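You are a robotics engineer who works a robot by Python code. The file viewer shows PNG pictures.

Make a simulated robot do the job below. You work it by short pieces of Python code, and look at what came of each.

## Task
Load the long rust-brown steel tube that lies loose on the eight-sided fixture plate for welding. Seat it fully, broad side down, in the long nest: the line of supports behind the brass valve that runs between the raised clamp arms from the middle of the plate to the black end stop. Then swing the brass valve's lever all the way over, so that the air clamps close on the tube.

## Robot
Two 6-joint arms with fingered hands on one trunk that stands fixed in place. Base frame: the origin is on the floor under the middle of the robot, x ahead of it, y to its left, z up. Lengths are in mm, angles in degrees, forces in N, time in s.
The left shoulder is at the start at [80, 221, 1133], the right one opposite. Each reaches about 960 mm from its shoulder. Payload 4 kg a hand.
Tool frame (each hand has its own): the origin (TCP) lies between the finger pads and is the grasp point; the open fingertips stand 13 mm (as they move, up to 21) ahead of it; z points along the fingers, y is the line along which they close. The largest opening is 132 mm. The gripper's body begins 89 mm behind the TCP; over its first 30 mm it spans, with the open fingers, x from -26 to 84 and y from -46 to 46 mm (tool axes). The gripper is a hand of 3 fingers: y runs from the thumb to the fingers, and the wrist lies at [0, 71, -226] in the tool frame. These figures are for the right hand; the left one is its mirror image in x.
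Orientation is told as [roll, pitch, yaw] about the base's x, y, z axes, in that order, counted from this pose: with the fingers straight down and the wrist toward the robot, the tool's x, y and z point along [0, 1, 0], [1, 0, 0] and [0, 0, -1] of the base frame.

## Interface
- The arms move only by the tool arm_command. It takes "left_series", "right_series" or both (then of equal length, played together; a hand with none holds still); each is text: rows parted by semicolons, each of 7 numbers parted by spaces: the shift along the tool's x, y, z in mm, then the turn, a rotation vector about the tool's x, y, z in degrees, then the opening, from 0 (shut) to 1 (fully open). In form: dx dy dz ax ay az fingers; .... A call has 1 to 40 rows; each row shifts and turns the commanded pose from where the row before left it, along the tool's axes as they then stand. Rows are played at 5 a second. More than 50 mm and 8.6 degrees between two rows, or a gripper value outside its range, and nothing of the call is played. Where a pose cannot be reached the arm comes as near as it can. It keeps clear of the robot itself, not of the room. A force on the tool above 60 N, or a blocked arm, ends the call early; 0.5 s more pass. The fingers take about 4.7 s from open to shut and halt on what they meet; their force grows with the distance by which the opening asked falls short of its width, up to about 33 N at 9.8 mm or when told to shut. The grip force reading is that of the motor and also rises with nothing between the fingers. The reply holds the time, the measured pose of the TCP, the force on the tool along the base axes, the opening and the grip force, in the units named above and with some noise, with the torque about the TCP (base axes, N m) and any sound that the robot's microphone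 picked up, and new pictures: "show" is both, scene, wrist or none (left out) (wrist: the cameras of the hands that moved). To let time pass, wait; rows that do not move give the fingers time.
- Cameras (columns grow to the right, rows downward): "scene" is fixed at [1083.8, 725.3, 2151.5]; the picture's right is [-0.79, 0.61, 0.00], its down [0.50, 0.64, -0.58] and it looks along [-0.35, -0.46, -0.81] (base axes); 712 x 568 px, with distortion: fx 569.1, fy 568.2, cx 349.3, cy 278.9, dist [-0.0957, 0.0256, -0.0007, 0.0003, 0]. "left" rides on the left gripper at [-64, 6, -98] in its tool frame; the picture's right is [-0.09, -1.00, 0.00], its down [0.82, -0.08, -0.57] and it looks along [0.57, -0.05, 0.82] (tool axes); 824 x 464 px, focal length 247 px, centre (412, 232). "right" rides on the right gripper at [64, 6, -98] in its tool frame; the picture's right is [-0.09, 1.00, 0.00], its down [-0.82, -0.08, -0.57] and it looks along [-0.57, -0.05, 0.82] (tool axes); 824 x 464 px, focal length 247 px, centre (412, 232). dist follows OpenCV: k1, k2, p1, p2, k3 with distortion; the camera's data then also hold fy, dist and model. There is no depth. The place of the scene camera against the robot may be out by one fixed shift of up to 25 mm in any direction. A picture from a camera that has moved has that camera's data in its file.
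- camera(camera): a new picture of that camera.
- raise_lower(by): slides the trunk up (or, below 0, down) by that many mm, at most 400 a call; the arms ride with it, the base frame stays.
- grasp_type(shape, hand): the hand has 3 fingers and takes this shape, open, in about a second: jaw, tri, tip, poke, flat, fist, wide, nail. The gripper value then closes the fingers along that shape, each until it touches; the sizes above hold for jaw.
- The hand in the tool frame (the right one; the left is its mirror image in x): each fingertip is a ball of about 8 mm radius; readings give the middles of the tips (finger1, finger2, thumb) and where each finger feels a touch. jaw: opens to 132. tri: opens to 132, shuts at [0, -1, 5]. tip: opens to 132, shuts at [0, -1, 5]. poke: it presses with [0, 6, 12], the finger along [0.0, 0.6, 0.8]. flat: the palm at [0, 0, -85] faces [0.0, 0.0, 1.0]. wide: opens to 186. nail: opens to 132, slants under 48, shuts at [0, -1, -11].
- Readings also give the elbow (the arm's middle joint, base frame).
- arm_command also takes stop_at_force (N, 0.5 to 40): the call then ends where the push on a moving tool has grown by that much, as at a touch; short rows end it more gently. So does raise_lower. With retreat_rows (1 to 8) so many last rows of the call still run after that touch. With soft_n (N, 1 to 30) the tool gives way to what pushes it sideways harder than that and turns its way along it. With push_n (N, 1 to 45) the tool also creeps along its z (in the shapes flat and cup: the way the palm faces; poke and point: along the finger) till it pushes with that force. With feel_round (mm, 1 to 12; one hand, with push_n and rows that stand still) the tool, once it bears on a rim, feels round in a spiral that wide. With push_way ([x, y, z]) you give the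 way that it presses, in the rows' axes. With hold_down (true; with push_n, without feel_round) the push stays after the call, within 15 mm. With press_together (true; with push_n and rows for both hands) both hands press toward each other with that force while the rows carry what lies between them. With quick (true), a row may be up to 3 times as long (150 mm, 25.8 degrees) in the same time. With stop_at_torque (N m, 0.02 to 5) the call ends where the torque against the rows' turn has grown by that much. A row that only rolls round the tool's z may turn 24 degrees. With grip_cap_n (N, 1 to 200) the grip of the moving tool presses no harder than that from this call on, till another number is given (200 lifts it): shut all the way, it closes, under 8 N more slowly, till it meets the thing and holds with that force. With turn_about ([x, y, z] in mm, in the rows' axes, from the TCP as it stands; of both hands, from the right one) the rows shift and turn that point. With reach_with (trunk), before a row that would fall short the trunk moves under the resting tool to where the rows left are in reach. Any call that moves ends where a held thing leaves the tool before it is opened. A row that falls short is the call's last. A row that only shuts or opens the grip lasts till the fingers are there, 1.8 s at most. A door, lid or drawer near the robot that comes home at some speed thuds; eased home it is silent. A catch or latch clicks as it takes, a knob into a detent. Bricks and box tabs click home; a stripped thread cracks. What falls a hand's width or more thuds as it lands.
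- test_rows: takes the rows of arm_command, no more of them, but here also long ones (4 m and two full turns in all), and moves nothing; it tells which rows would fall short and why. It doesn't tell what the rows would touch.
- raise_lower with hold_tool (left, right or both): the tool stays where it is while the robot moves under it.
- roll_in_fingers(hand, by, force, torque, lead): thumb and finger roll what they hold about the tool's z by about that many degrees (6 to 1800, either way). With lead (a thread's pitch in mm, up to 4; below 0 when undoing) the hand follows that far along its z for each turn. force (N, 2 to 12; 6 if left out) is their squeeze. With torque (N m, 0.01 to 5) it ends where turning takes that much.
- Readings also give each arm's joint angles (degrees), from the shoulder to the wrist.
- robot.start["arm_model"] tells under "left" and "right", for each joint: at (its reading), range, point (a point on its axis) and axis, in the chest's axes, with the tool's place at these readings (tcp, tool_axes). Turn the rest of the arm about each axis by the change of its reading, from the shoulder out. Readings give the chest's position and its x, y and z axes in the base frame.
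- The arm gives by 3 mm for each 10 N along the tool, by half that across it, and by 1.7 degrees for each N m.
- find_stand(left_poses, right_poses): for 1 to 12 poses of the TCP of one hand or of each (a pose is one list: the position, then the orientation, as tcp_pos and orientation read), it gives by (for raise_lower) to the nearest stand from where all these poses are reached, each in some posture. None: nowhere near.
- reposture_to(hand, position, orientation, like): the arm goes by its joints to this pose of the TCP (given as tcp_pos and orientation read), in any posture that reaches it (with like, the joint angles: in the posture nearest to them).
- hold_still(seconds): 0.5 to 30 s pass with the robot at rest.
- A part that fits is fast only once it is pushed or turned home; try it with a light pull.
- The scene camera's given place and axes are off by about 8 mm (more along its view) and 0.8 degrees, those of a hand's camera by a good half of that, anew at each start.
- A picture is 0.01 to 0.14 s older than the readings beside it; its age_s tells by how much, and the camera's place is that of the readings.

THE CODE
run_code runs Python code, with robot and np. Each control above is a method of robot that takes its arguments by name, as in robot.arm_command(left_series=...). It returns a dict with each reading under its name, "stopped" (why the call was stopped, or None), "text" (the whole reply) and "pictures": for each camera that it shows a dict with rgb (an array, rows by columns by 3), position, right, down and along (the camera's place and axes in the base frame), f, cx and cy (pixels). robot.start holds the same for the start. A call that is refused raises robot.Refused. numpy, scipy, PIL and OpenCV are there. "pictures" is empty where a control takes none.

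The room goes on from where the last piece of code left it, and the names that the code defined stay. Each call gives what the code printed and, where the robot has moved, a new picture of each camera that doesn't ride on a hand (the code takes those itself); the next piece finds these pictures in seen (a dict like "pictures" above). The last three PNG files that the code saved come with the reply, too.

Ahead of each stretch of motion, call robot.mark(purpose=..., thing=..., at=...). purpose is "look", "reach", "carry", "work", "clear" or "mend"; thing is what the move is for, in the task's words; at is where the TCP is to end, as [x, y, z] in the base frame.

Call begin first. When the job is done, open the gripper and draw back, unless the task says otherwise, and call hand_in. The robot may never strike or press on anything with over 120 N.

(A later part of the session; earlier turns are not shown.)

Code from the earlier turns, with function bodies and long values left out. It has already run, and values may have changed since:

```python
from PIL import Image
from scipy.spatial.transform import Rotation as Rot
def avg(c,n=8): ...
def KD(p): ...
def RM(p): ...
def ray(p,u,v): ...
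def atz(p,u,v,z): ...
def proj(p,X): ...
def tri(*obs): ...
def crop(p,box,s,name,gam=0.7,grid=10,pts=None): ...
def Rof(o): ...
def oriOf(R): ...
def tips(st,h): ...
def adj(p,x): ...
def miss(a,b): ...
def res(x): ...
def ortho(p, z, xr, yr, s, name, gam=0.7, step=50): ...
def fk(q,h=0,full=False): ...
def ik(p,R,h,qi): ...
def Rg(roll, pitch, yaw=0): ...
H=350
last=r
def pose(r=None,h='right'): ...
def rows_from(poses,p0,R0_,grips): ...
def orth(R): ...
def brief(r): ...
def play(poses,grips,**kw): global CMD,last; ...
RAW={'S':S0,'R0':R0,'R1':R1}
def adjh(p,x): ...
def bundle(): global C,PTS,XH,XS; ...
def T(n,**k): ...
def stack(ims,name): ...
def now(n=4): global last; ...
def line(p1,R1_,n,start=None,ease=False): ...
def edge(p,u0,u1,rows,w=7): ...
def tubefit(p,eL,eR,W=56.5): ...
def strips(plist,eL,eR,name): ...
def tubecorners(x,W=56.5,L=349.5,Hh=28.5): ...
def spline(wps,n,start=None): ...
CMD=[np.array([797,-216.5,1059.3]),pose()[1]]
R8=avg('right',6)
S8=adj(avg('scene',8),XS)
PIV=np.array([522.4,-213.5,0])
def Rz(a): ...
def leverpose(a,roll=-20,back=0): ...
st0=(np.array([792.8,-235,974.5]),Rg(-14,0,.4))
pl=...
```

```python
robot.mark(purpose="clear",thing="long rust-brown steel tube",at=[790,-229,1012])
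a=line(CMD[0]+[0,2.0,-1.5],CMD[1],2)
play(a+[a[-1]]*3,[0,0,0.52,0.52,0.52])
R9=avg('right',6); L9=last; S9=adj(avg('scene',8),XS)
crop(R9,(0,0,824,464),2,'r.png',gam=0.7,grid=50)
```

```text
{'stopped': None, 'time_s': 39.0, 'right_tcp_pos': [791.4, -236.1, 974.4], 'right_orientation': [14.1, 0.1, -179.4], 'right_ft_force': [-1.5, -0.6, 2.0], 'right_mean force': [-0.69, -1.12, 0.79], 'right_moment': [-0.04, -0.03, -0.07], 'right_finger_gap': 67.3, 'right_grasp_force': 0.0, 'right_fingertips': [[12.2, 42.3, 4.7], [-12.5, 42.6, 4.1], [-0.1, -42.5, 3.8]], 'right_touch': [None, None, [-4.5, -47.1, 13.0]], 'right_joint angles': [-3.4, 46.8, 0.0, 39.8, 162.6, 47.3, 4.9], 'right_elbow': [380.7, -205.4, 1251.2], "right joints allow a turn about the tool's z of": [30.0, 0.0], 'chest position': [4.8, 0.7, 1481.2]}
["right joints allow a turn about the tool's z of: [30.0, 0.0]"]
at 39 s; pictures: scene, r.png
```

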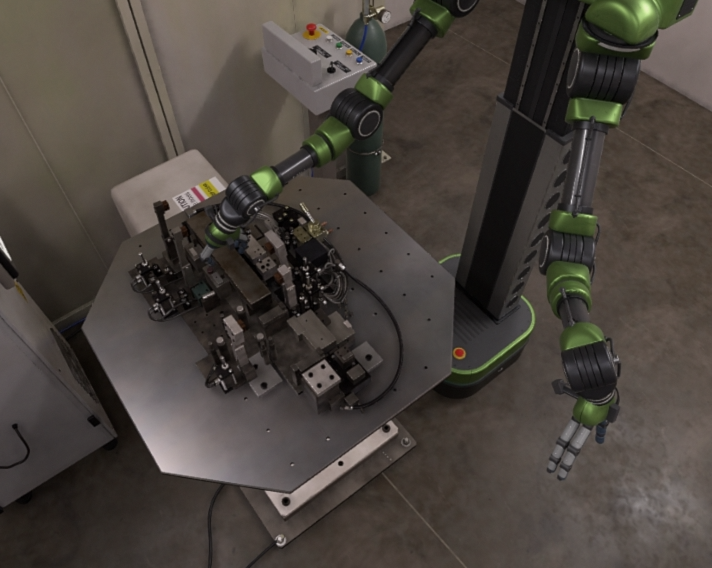

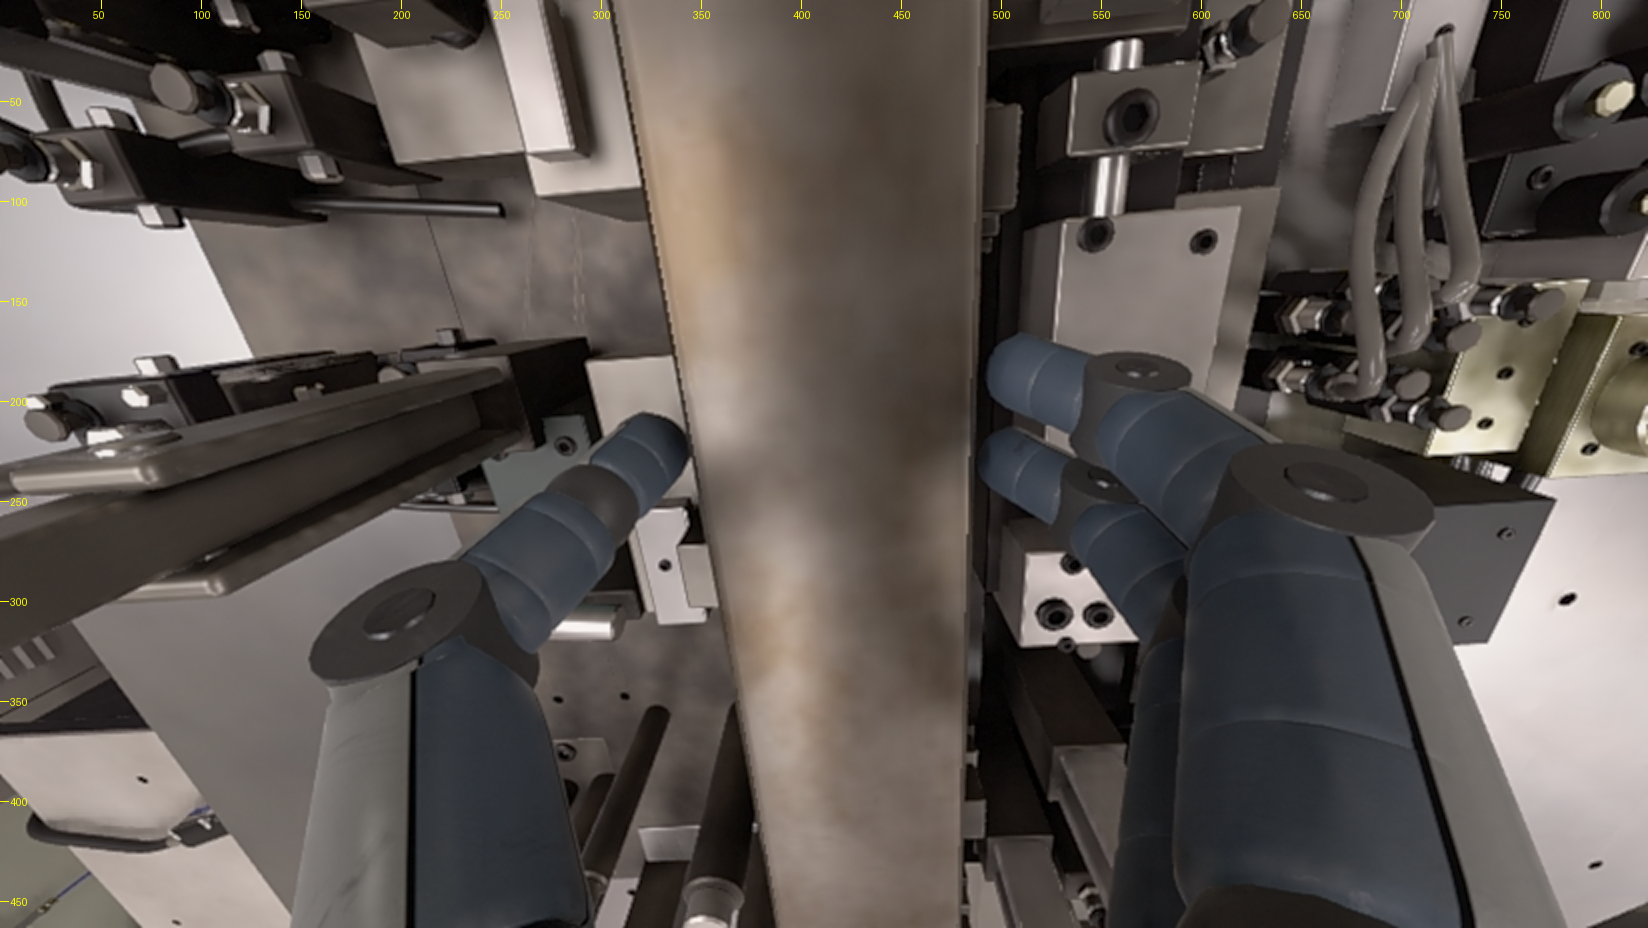

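```python
TH=np.array([0,-42.5,4.0])
def thumbpose(a,off=15,r=53,z=953,back=0,k=0.5):
    R=Rz(k*a)@Rg(-20,0,-1)
    t=PIV+Rz(a)@np.array([off,-r,z])
    return t-R@TH-R[:,2]*back,R
CMD=list(pose())
pre=thumbpose(0,off=24,back=38)
pl=spline([((790.5,-230,1012),Rg(-16,0,0)),((700,-236,1035),Rg(-19,0,-1)),((550,-247,1022),Rg(-20,0,-1)),pre],22)
t=robot.test_rows(right_series=rows_from(pl+[thumbpose(a) for a in range(0,-181,-15)],*CMD,0.52))['text'];print(t)
robot.mark(purpose="reach",thing="brass valve's lever",at=[float(v) for v in thumbpose(0,off=22)[0]])
play(pl,0.52)
RAW['R10']=avg('right',6); L10=last; S10=adj(avg('scene',12),XS)
crop(RAW['R10'],(0,0,824,464),2,'r.png',gam=0.7,grid=50)
crop(S10,(160,170,340,340),7,'s.png',pts=tubecorners(np.array([792,-228.5,983.7,0,0.1])))
```

```text
right hand would fall short: row 33, 34, 35 (row 33: joint 5 at its end (1 is at the shoulder); short by 17.0 mm and 7.0 degrees; the last pose is in reach with the trunk moved by 100.0 mm; with reach_with the robot looks for a place from which the rows are in reach)
right fingertips at the last pose, as now bent (base frame): [[499.0, -76.0, 955.0], [522.0, -77.0, 947.0], [509.0, -161.0, 952.0]]
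{'stopped': None, 'time_s': 44.7, 'right_tcp_pos': [506.4, -252.0, 992.7], 'right_orientation': [19.9, -0.1, 179.2], 'right_ft_force': [0.1, 0.4, -0.4], 'right_moment': [-0.01, 0.02, -0.03], 'right_finger_gap': 68.5, 'right_grasp_force': 0.1, 'right_fingertips': [[12.2, 42.3, 4.7], [-12.5, 42.6, 4.1], [0.0, -44.5, 4.2]], 'right_joint angles': [-7.2, -1.8, 0.0, 114.5, 158.9, 74.0, -0.7], 'right_elbow': [105.6, -217.5, 1106.6], "right joints allow a turn about the tool's z of": [90.0, 0.0], 'chest position': [3.3, 2.7, 1483.5]}
["right joints allow a turn about the tool's z of: [90.0, 0.0]"]
at 45 s; pictures: scene, r.png, s.png
```

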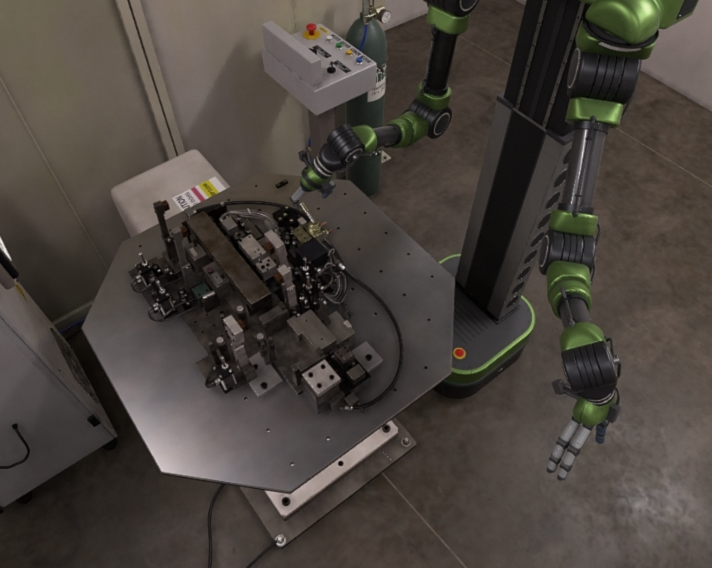

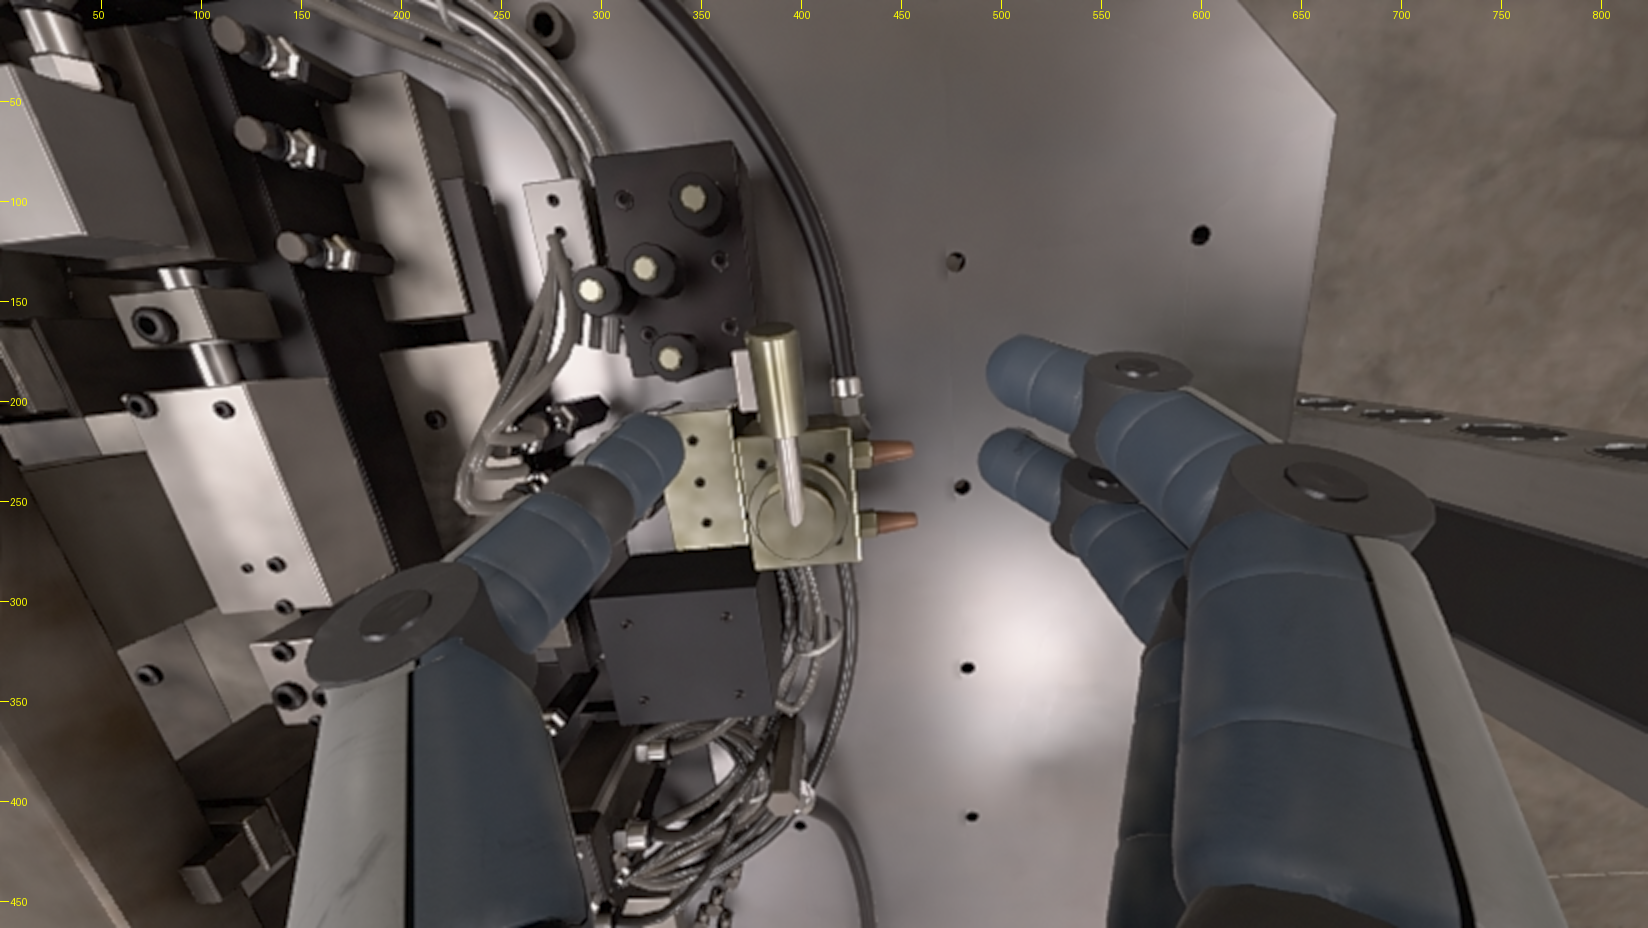

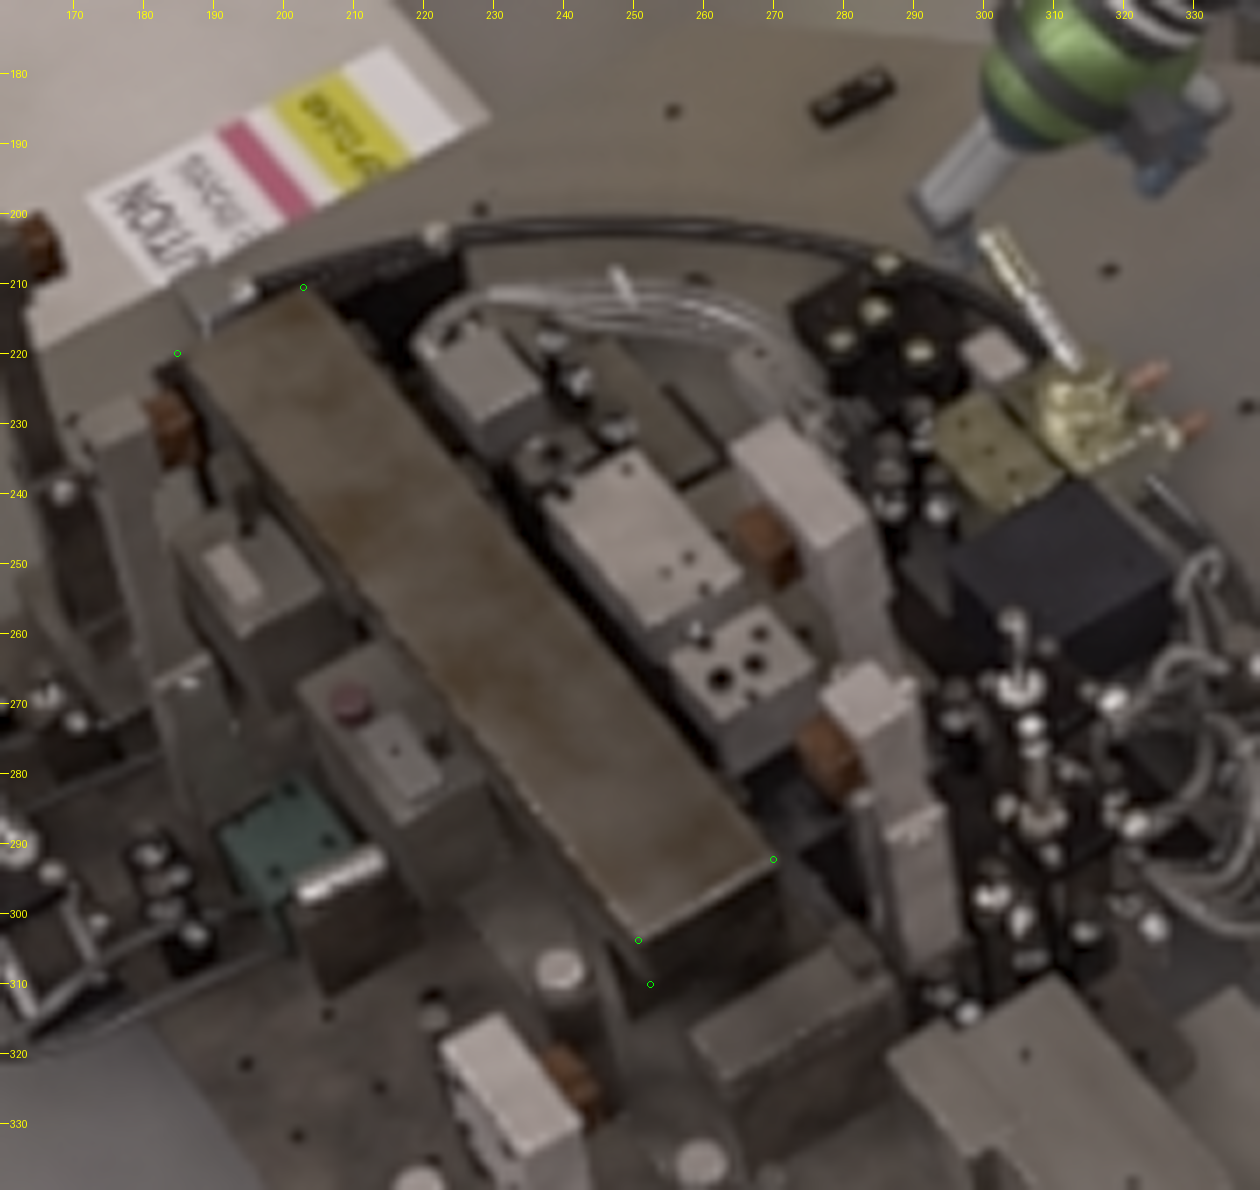

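```python
C['R10']=adjh(RAW['R10'],XH)
T('tip',R10=(384.8,164),R5=(804,65.5));T('hstart',R10=(391.8,217),R5=(768,112))
TH=np.array([0,-44.0,4.2])
CMD=list(pose())
robot.mark(purpose="reach",thing="brass valve's lever",at=[float(v) for v in thumbpose(0,off=20,r=54,z=952.5)[0]])
play(line(*thumbpose(0,off=20,r=54,z=952.5),5,ease=True),0.52)
print(tips(last,'right'))
F0=np.array(last['right_ft_force'])
if np.linalg.norm(F0)<3:
    robot.mark(purpose="work",thing="brass valve's lever",at=[float(v) for v in thumbpose(-90,r=54,z=952.5)[0]])
    pl=[thumbpose(a,r=54,z=952.5) for a in np.arange(0,-100,-3)]
    play(pl,0.52,stop_at_force=15)
    print(tips(last,'right'))
R11=adjh(avg('right',4),XH); S11=adj(avg('scene',6),XS)
crop(R11,(0,0,824,464),2,'r.png',gam=0.7,grid=50)
crop(S11,(160,150,380,350),6,'s.png')
```

```text
tip [ 520.1 -279.   957. ] [0.7, 0.7]
hstart [ 521.3 -248.9  947.4] [1.3, 1.3]
{'stopped': None, 'time_s': 46.1, 'right_tcp_pos': [498.7, -264.5, 954.2], 'right_orientation': [19.9, -0.2, 178.7], 'right_ft_force': [-0.4, 0.1, 0.1], 'right_moment': [0.0, -0.03, 0.03], 'right_finger_gap': 68.5, 'right_grasp_force': 0.1, 'right_fingertips': [[12.2, 42.3, 4.7], [-12.5, 42.6, 4.1], [0.0, -44.5, 4.2]], 'right_joint angles': [-5.4, -4.2, 0.0, 111.0, 159.0, 68.0, 0.4], 'right_elbow': [90.9, -220.8, 1106.5], "right joints allow a turn about the tool's z of": [100.0, 0.0], 'chest position': [3.2, 2.6, 1483.5]}
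["right joints allow a turn about the tool's z of: [100.0, 0.0]"]
[[ 456.1 -276.6  954.1]
 [ 456.3 -253.2  946.2]
 [ 543.1 -266.9  950.1]]
{'stopped': "stopped in row 9 (right hand): the force on the tool changed by as much as was asked; the commanded pose now lies on the row's line, as far along as the tool got", 'time_s': 48.4, 'right_tcp_pos': [487.0, -260.7, 957.0], 'right_orientation': [19.9, 0.3, 171.1], 'right_ft_force': [16.2, -2.2, -3.7], 'right_moment': [0.04, 0.12, 0.09], 'right_finger_gap': 73.7, 'right_grasp_force': 0.1, 'right_fingertips': [[12.2, 42.3, 4.7], [-12.5, 42.6, 4.1], [0.2, -48.3, 4.6]], 'right_touch': [None, None, [1.1, -43.0, 4.5]], 'right_joint angles': [-7.9, -4.7, 0.0, 111.6, 152.6, 71.5, 10.0], 'right_elbow': [86.9, -221.0, 1107.6], "right joints allow a turn about the tool's z of": [90.0, -10.0], 'chest position': [5.9, 0.9, 1483.7]}
["right joints allow a turn about the tool's z of: [90.0, -10.0]", "stopped in row 9 (right hand): the force on the tool changed by as much as was asked; the commanded pose now lies on the row's line, as far along as the tool got"]
[[ 443.2 -267.1  956.5]
 [ 446.6 -243.9  948.7]
 [ 534.5 -269.9  953. ]]
at 48 s; pictures: scene, r.png, s.png
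```

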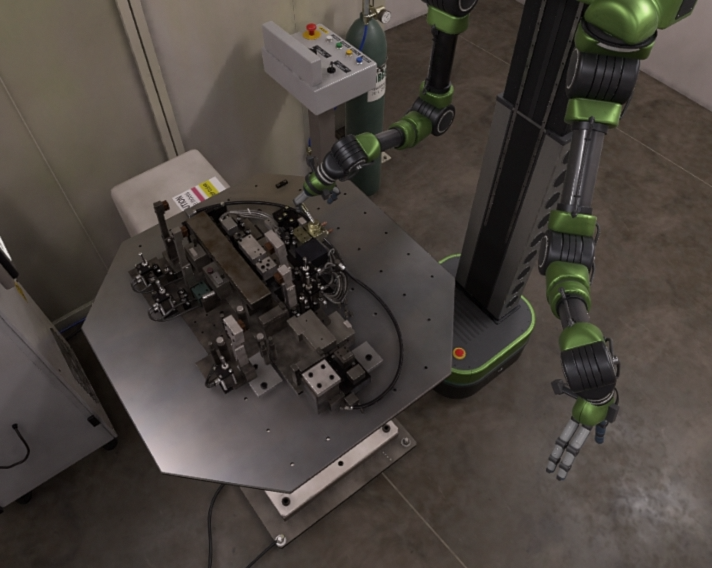

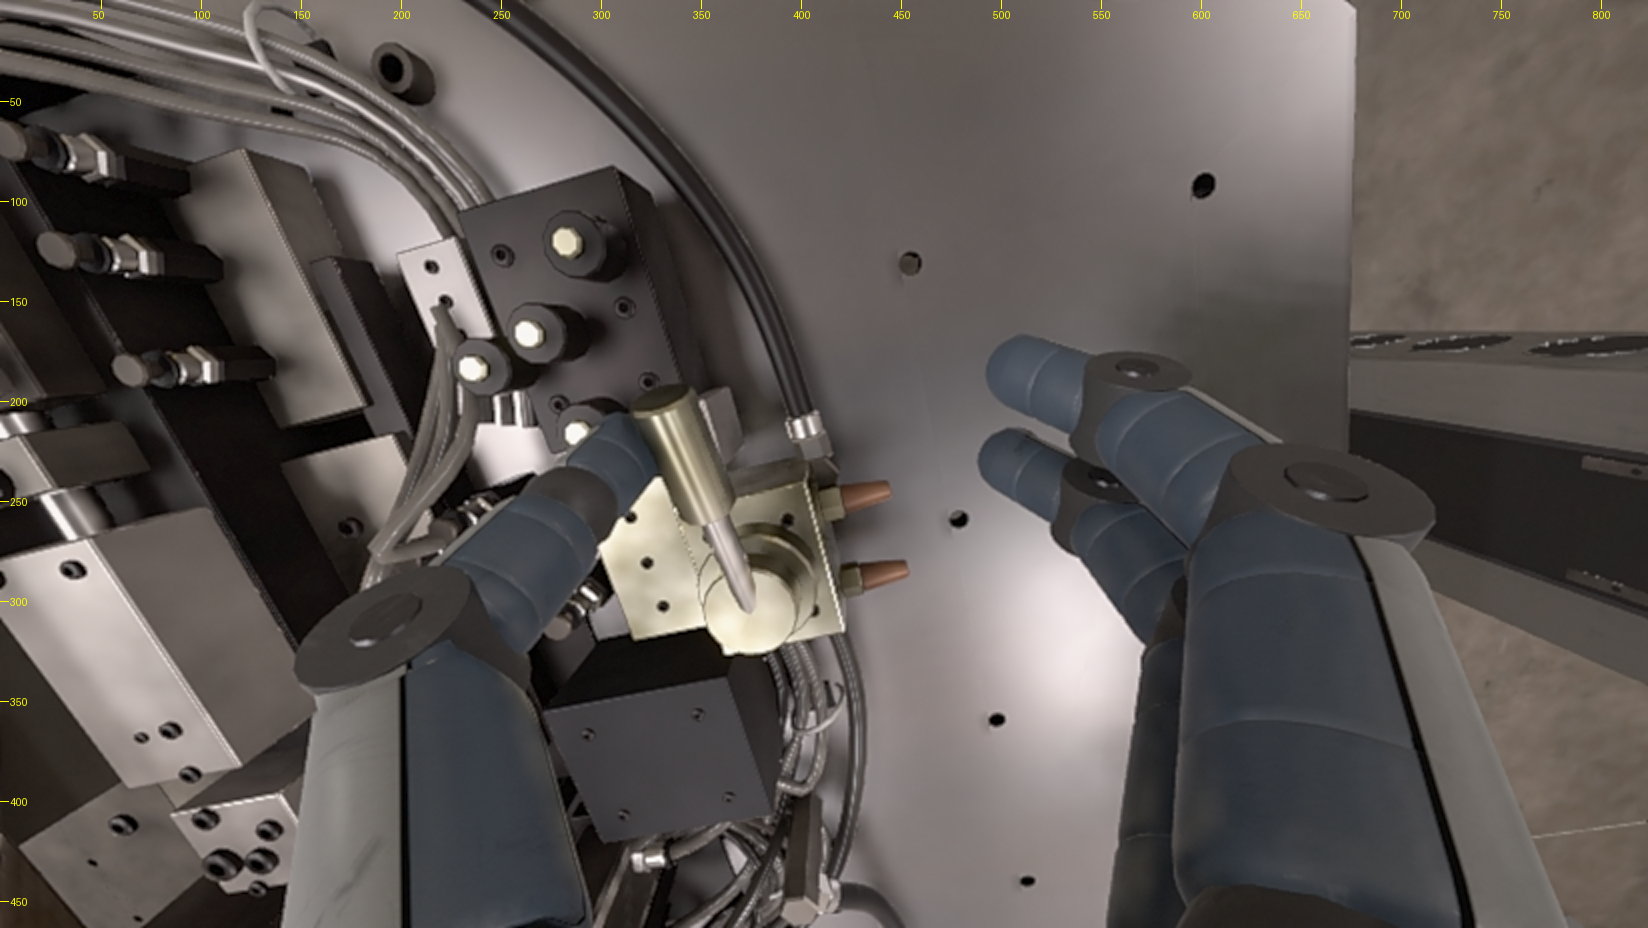

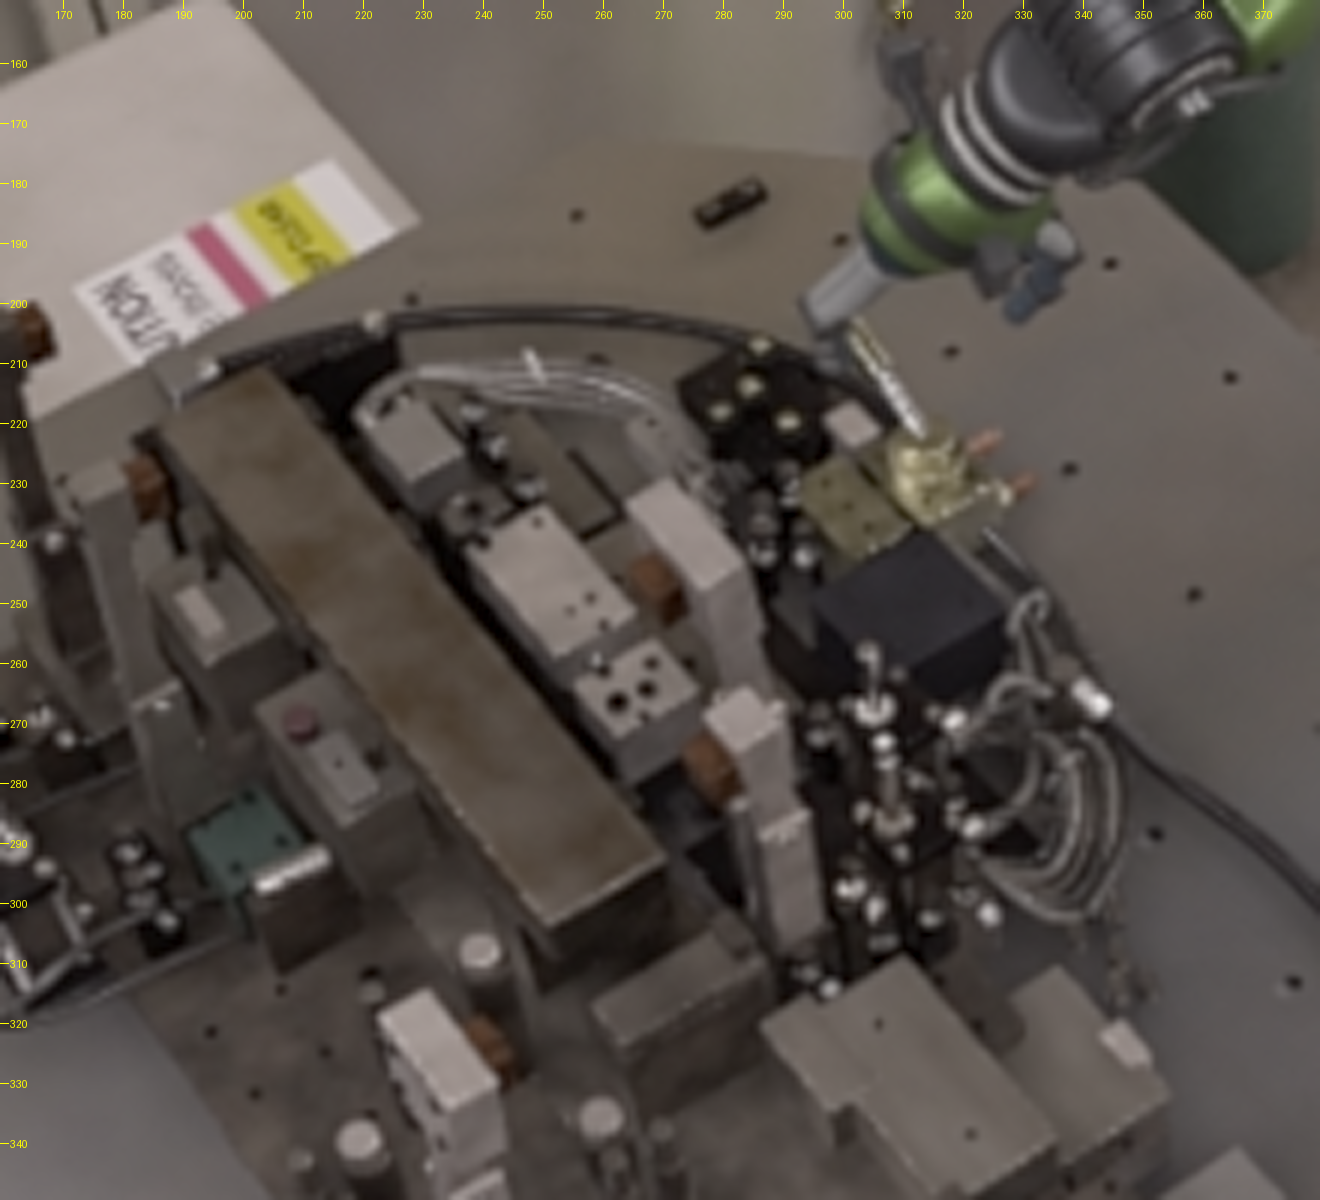

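```python
C['R11']=R11
T('tip',R11=(331,199),R5=(804,65.5))
T('fit1',R1=(460.5,152.5),R5=(658,126));T('fit2',R1=(462,176.5),R5=(634.5,166.5));T('fit3',R1=(450,175.7),R5=(617.5,154.5))
T('hose',R10=(233,247),R1=(433.5,179));T('hose',R10=(233,247),R5=(598,150))
T('blackbox',R10=(313,311),R11=(293,366),R1=(470.7,202.5));T('blackbox',R10=(362.5,307),R1=(496.5,191.5),R2=(73,36))
F2=np.array([-12.5,26.3,4.5])
def f2pose(a,off=-15,r=55,z=952.5):
    R=Rg(-20,0,-5+a*0.05)
    t=PIV+Rz(a)@np.array([off,-r,z])
    return t-R@F2,R
pl=[f2pose(a) for a in range(-10,181,10)]
print(robot.test_rows(right_series=rows_from(pl,*pose(),0.27))['text'])
print([float(ik(p,R,H,[-10,30,0,80,160,55,10])[0][4].round(1)) for p,R in pl])
```

```text
tip [ 519.9 -278.5  956.9] [0.2, 0.2]
fit1 [ 579.1 -247.1  921.1] [0.3, 0.3]
fit2 [ 593.3 -213.7  922.1] [0.0, 0.0]
fit3 [ 610.3 -225.4  921.5] [0.5, 0.5]
hose [ 634.3 -233.5  936.3] [2.8, 2.8]
hose [ 638.  -233.4  935.5] [1.0, 1.0]
blackbox [ 598.4 -171.3  923.2] [0.4, 0.3, 0.7]
blackbox [ 558.4 -168.6  918.9] [0.4, 0.2, 0.5]
every row is in reach
right fingertips at the last pose, as now bent (base frame): [[519.0, -182.0, 960.0], [518.0, -160.0, 952.0], [608.0, -165.0, 957.0]]
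[157.0, 157.7, 158.2, 158.6, 158.8, 158.8, 158.8, 158.6, 158.3, 157.9, 157.5, 157.1, 156.7, 156.2, 155.8, 155.4, 155.1, 154.9, 154.7, 154.6]
at 48 s; pictures: scene
```

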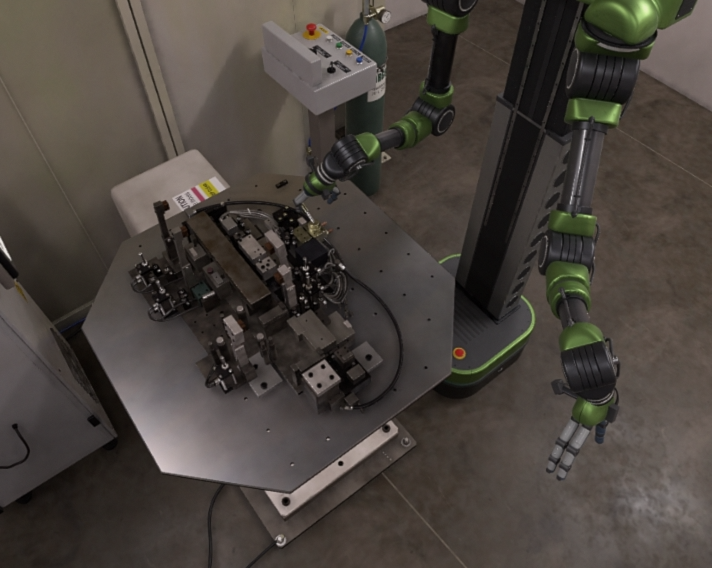

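```python
CMD=list(pose())
robot.mark(purpose="reach",thing="brass valve's lever",at=[float(v) for v in f2pose(-6)[0]])
play(line(*f2pose(-6),8),[0.52,0.52,0.47,0.42,0.37,0.32,0.27,0.27])
print(tips(last,'right'))
F2=np.array(last['right_fingertips'][1]); CMD=list(pose())
robot.mark(purpose="work",thing="brass valve's lever",at=[float(v) for v in f2pose(90)[0]])
pl=line(*f2pose(-3),2)+[f2pose(a) for a in np.arange(0,103,3)]
play(pl,0.27,stop_at_force=15)
print(tips(last,'right'))
R12=adjh(avg('right',4),XH); S12=adj(avg('scene',6),XS)
crop(R12,(0,0,824,464),2,'r.png',gam=0.7,grid=50)
crop(S12,(140,150,380,370),6,'s.png')
```

```text
{'stopped': None, 'time_s': 50.6, 'right_tcp_pos': [523.2, -277.1, 959.9], 'right_orientation': [19.9, 0.0, 174.4], 'right_ft_force': [-0.1, -0.4, 0.4], 'right_moment': [0.01, -0.01, 0.01], 'right_finger_gap': 36.4, 'right_grasp_force': 0.0, 'right_fingertips': [[12.7, 26.5, 5.0], [-12.2, 25.3, 5.5], [-0.1, -26.5, 4.0]], 'right_joint angles': [-3.8, 0.2, 0.0, 107.1, 157.2, 69.3, 2.9], 'right_elbow': [117.9, -217.5, 1106.0], "right joints allow a turn about the tool's z of": [100.0, 0.0], 'chest position': [3.2, 0.6, 1484.2]}
["right joints allow a turn about the tool's z of: [100.0, 0.0]"]
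[[ 495.5 -288.1  959.5]
 [ 499.  -265.1  950.6]
 [ 549.4 -280.9  956.1]]
{'stopped': "stopped in row 36 (right hand): the force on the tool changed by as much as was asked; the commanded pose now lies on the row's line, as far along as the tool got", 'time_s': 58.3, 'right_tcp_pos': [599.7, -245.6, 962.8], 'right_orientation': [20.7, -0.3, -179.9], 'right_ft_force': [-3.5, -6.8, 0.8], 'right_moment': [-0.05, 0.05, 0.24], 'right_finger_gap': 36.9, 'right_grasp_force': 0.0, 'right_fingertips': [[12.7, 26.5, 5.0], [-12.5, 26.0, 5.2], [-0.1, -26.5, 4.0]], 'right_touch': [None, [-17.3, 24.5, 4.2], None], 'right_joint angles': [-6.7, 11.3, 0.0, 93.7, 158.1, 66.5, 0.7], 'right_elbow': [191.5, -206.4, 1125.0], "right joints allow a turn about the tool's z of": [110.0, 0.0], 'chest position': [3.0, 0.4, 1484.2]}
["right joints allow a turn about the tool's z of: [110.0, 0.0]", "stopped in row 36 (right hand): the force on the tool changed by as much as was asked; the commanded pose now lies on the row's line, as far along as the tool got"]
[[ 573.2 -259.3  962.8]
 [ 573.6 -235.8  953.7]
 [ 626.2 -246.9  958.9]]
at 58 s; pictures: scene, r.png, s.png
```

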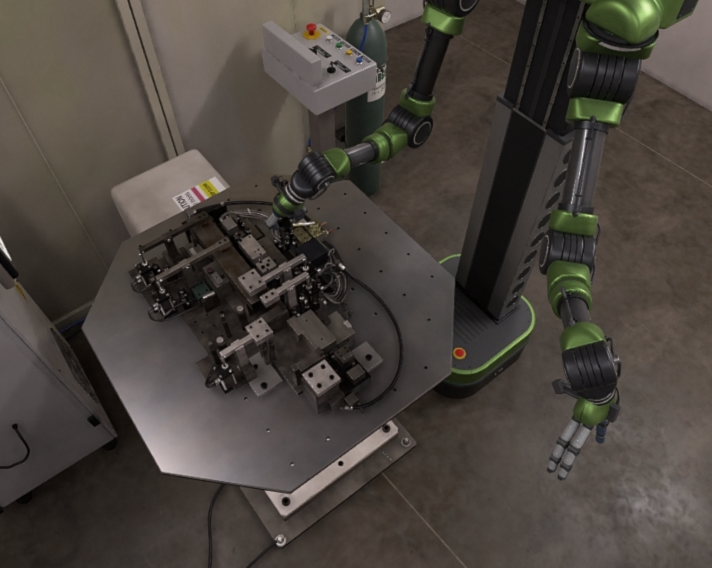

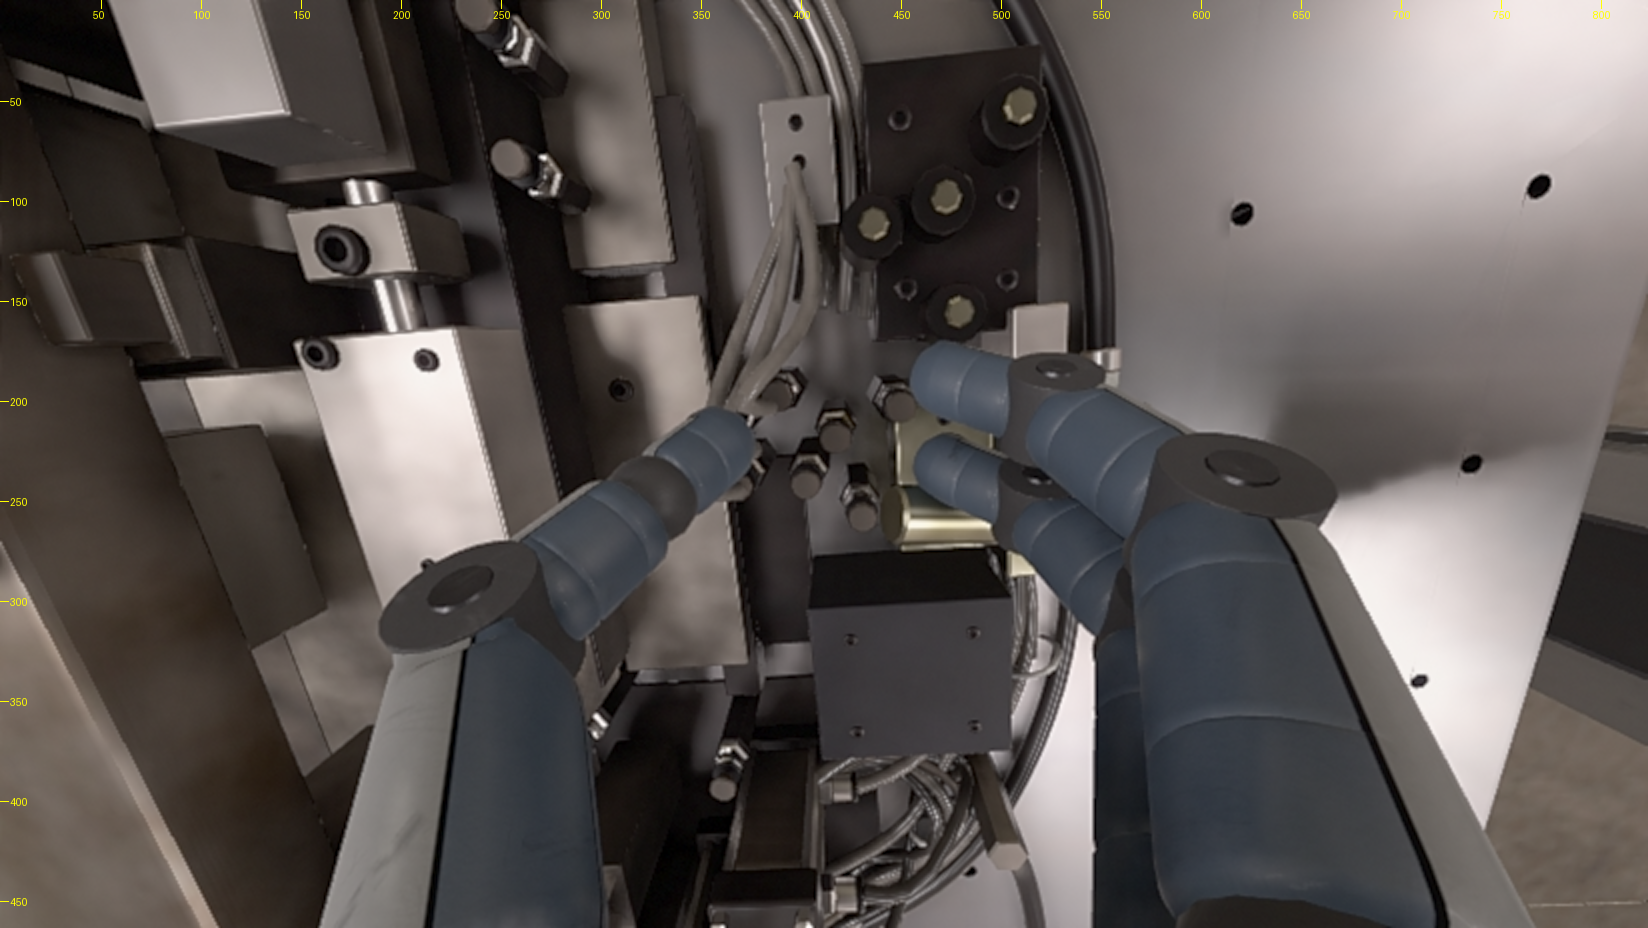

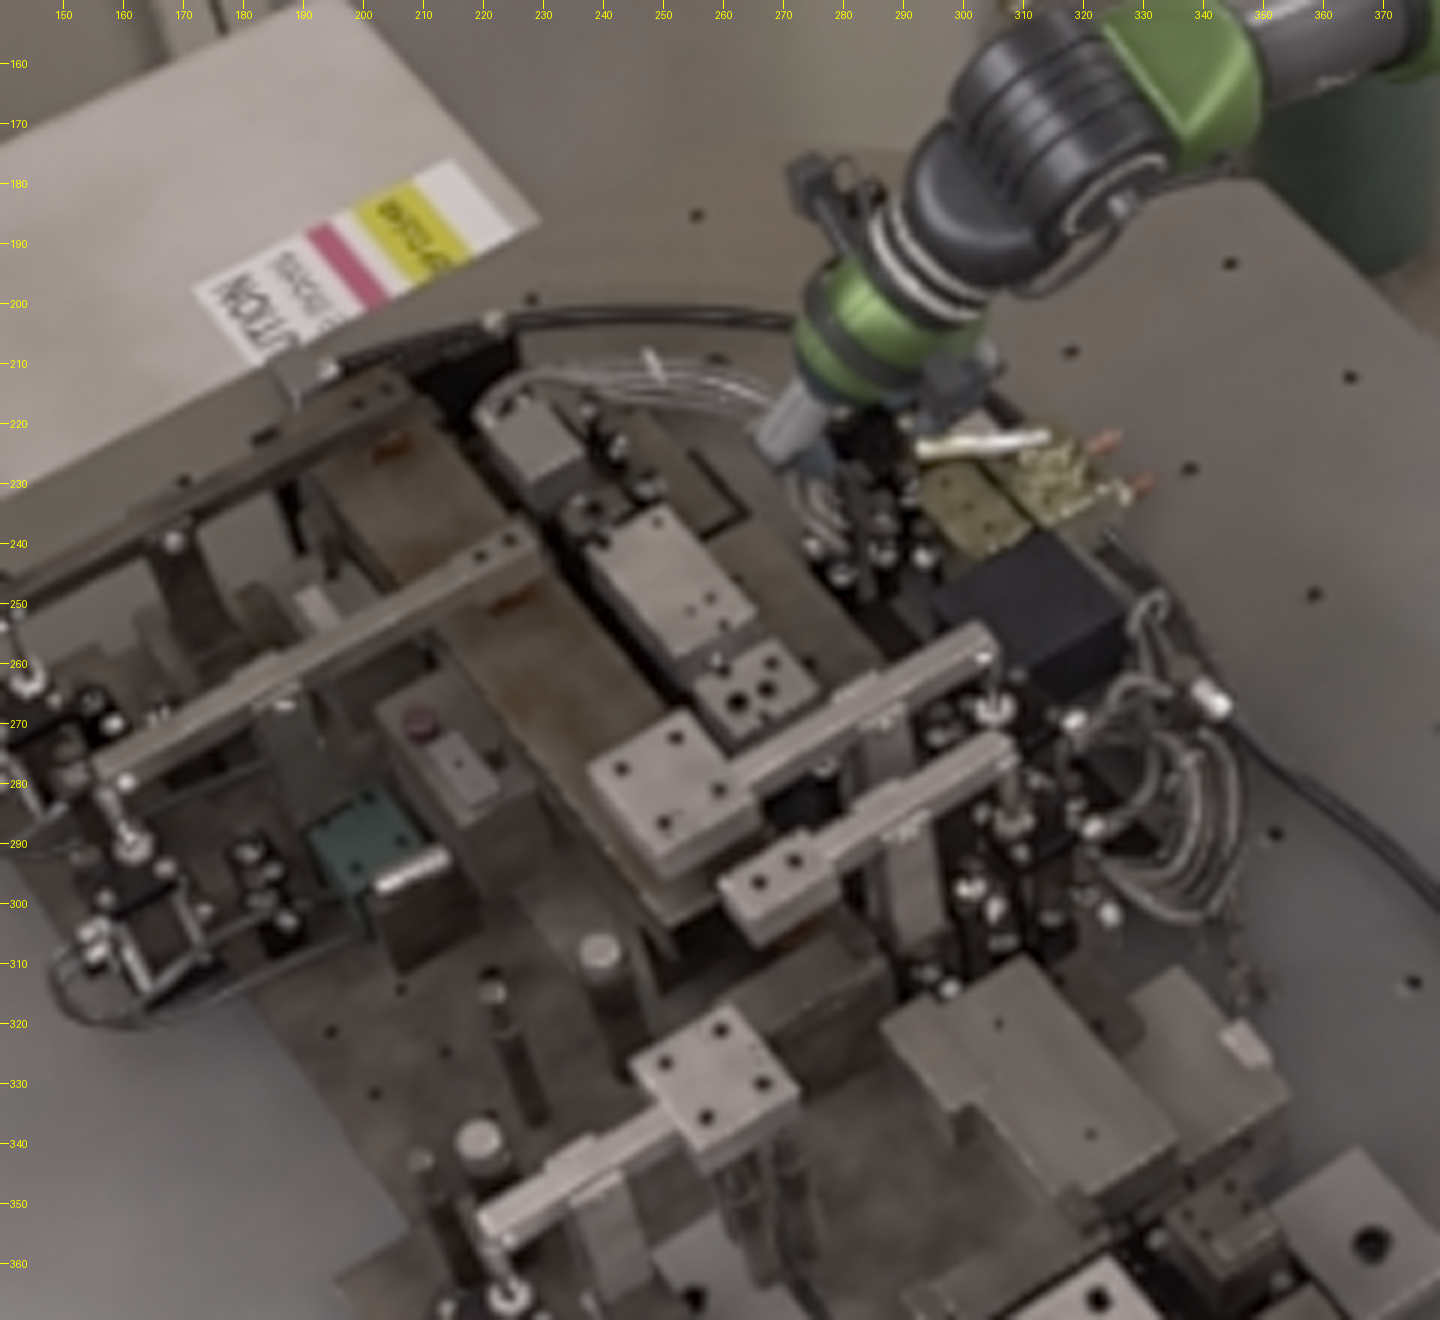

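```python
C['R12']=R12
print(proj(R12,[PTS['k4'],PTS['k2'],PTS['hA']]))
t=T('tip',R12=(446,257.3),S=(292.3,224.7))
for t in (t,atz(R12,446,257.3,957)):
    d=t-PIV;print(t,np.degrees(np.arctan2(d[0],-d[1])),np.hypot(*d[:2]))
crop(R12,(400,180,580,320),7,'r.png',gam=0.8,grid=10,pts=[PIV+Rz(a)@np.array([0,-65.3,957]) for a in (80,85,90)])
```

```text
[[476.7 155.9]
 [470.   97.8]
 [604.3 241.1]]
tip [ 584.9 -226.1  958.1] [0.3, 0.3]
[ 584.9 -226.1  958.1] 78.60194735628251 63.75743093945991
[ 585.1 -225.8  957. ] 78.87164671811891 63.880340552255504
at 58 s; pictures: r.png
```

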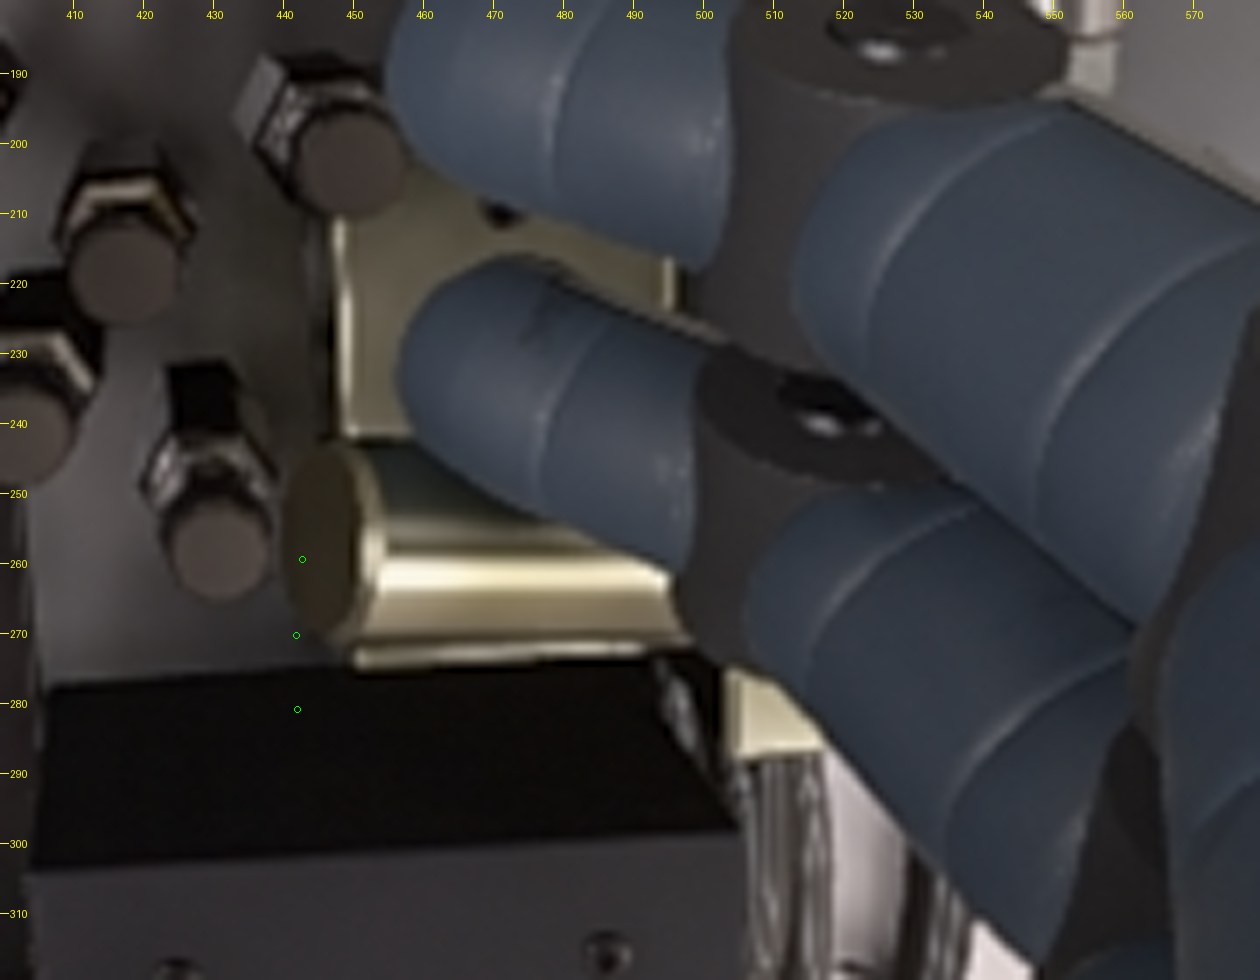

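```python
CMD=list(pose())
tg=CMD[0]+np.array([1.2,9,0])
robot.mark(purpose="work",thing="brass valve's lever",at=[float(v) for v in tg])
play(line(tg,CMD[1],6),0.27,stop_at_force=14)
print(tips(last,'right'))
R13=adjh(avg('right',4),XH); S13=adj(avg('scene',6),XS)
crop(R13,(400,180,580,320),7,'r.png',gam=0.8,grid=10,pts=[PIV+Rz(a)@np.array([0,-65.3,957]) for a in (80,85,90)])
crop(S12,(280,205,335,245),12,'a.png');crop(S13,(280,205,335,245),12,'b.png')
stack([Image.open('a.png'),Image.open('b.png')],'s.png')
import os;os.remove('a.png');os.remove('b.png')
```

```text
{'stopped': "stopped in row 6 (right hand): the force on the tool changed by as much as was asked; the commanded pose now lies on the row's line, as far along as the tool got", 'time_s': 60.3, 'right_tcp_pos': [599.7, -245.1, 962.8], 'right_orientation': [21.1, -0.5, -179.5], 'right_ft_force': [-3.5, -10.4, 0.6], 'right_moment': [-0.08, 0.06, 0.35], 'right_finger_gap': 36.8, 'right_grasp_force': 0.2, 'right_fingertips': [[12.7, 26.5, 5.0], [-12.5, 26.0, 5.2], [-0.1, -26.5, 4.0]], 'right_touch': [None, [-16.2, 25.1, 4.2], None], 'right_joint angles': [-6.9, 11.3, 0.0, 93.7, 158.0, 66.6, 0.3], 'right_elbow': [192.0, -209.7, 1123.8], "right joints allow a turn about the tool's z of": [110.0, 0.0], 'chest position': [3.0, 0.3, 1484.2]}
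["right joints allow a turn about the tool's z of: [110.0, 0.0]", "stopped in row 6 (right hand): the force on the tool changed by as much as was asked; the commanded pose now lies on the row's line, as far along as the tool got"]
[[ 573.3 -259.   962.9]
 [ 573.5 -235.5  953.7]
 [ 626.2 -246.2  958.8]]
at 60 s; pictures: scene, r.png, s.png
```

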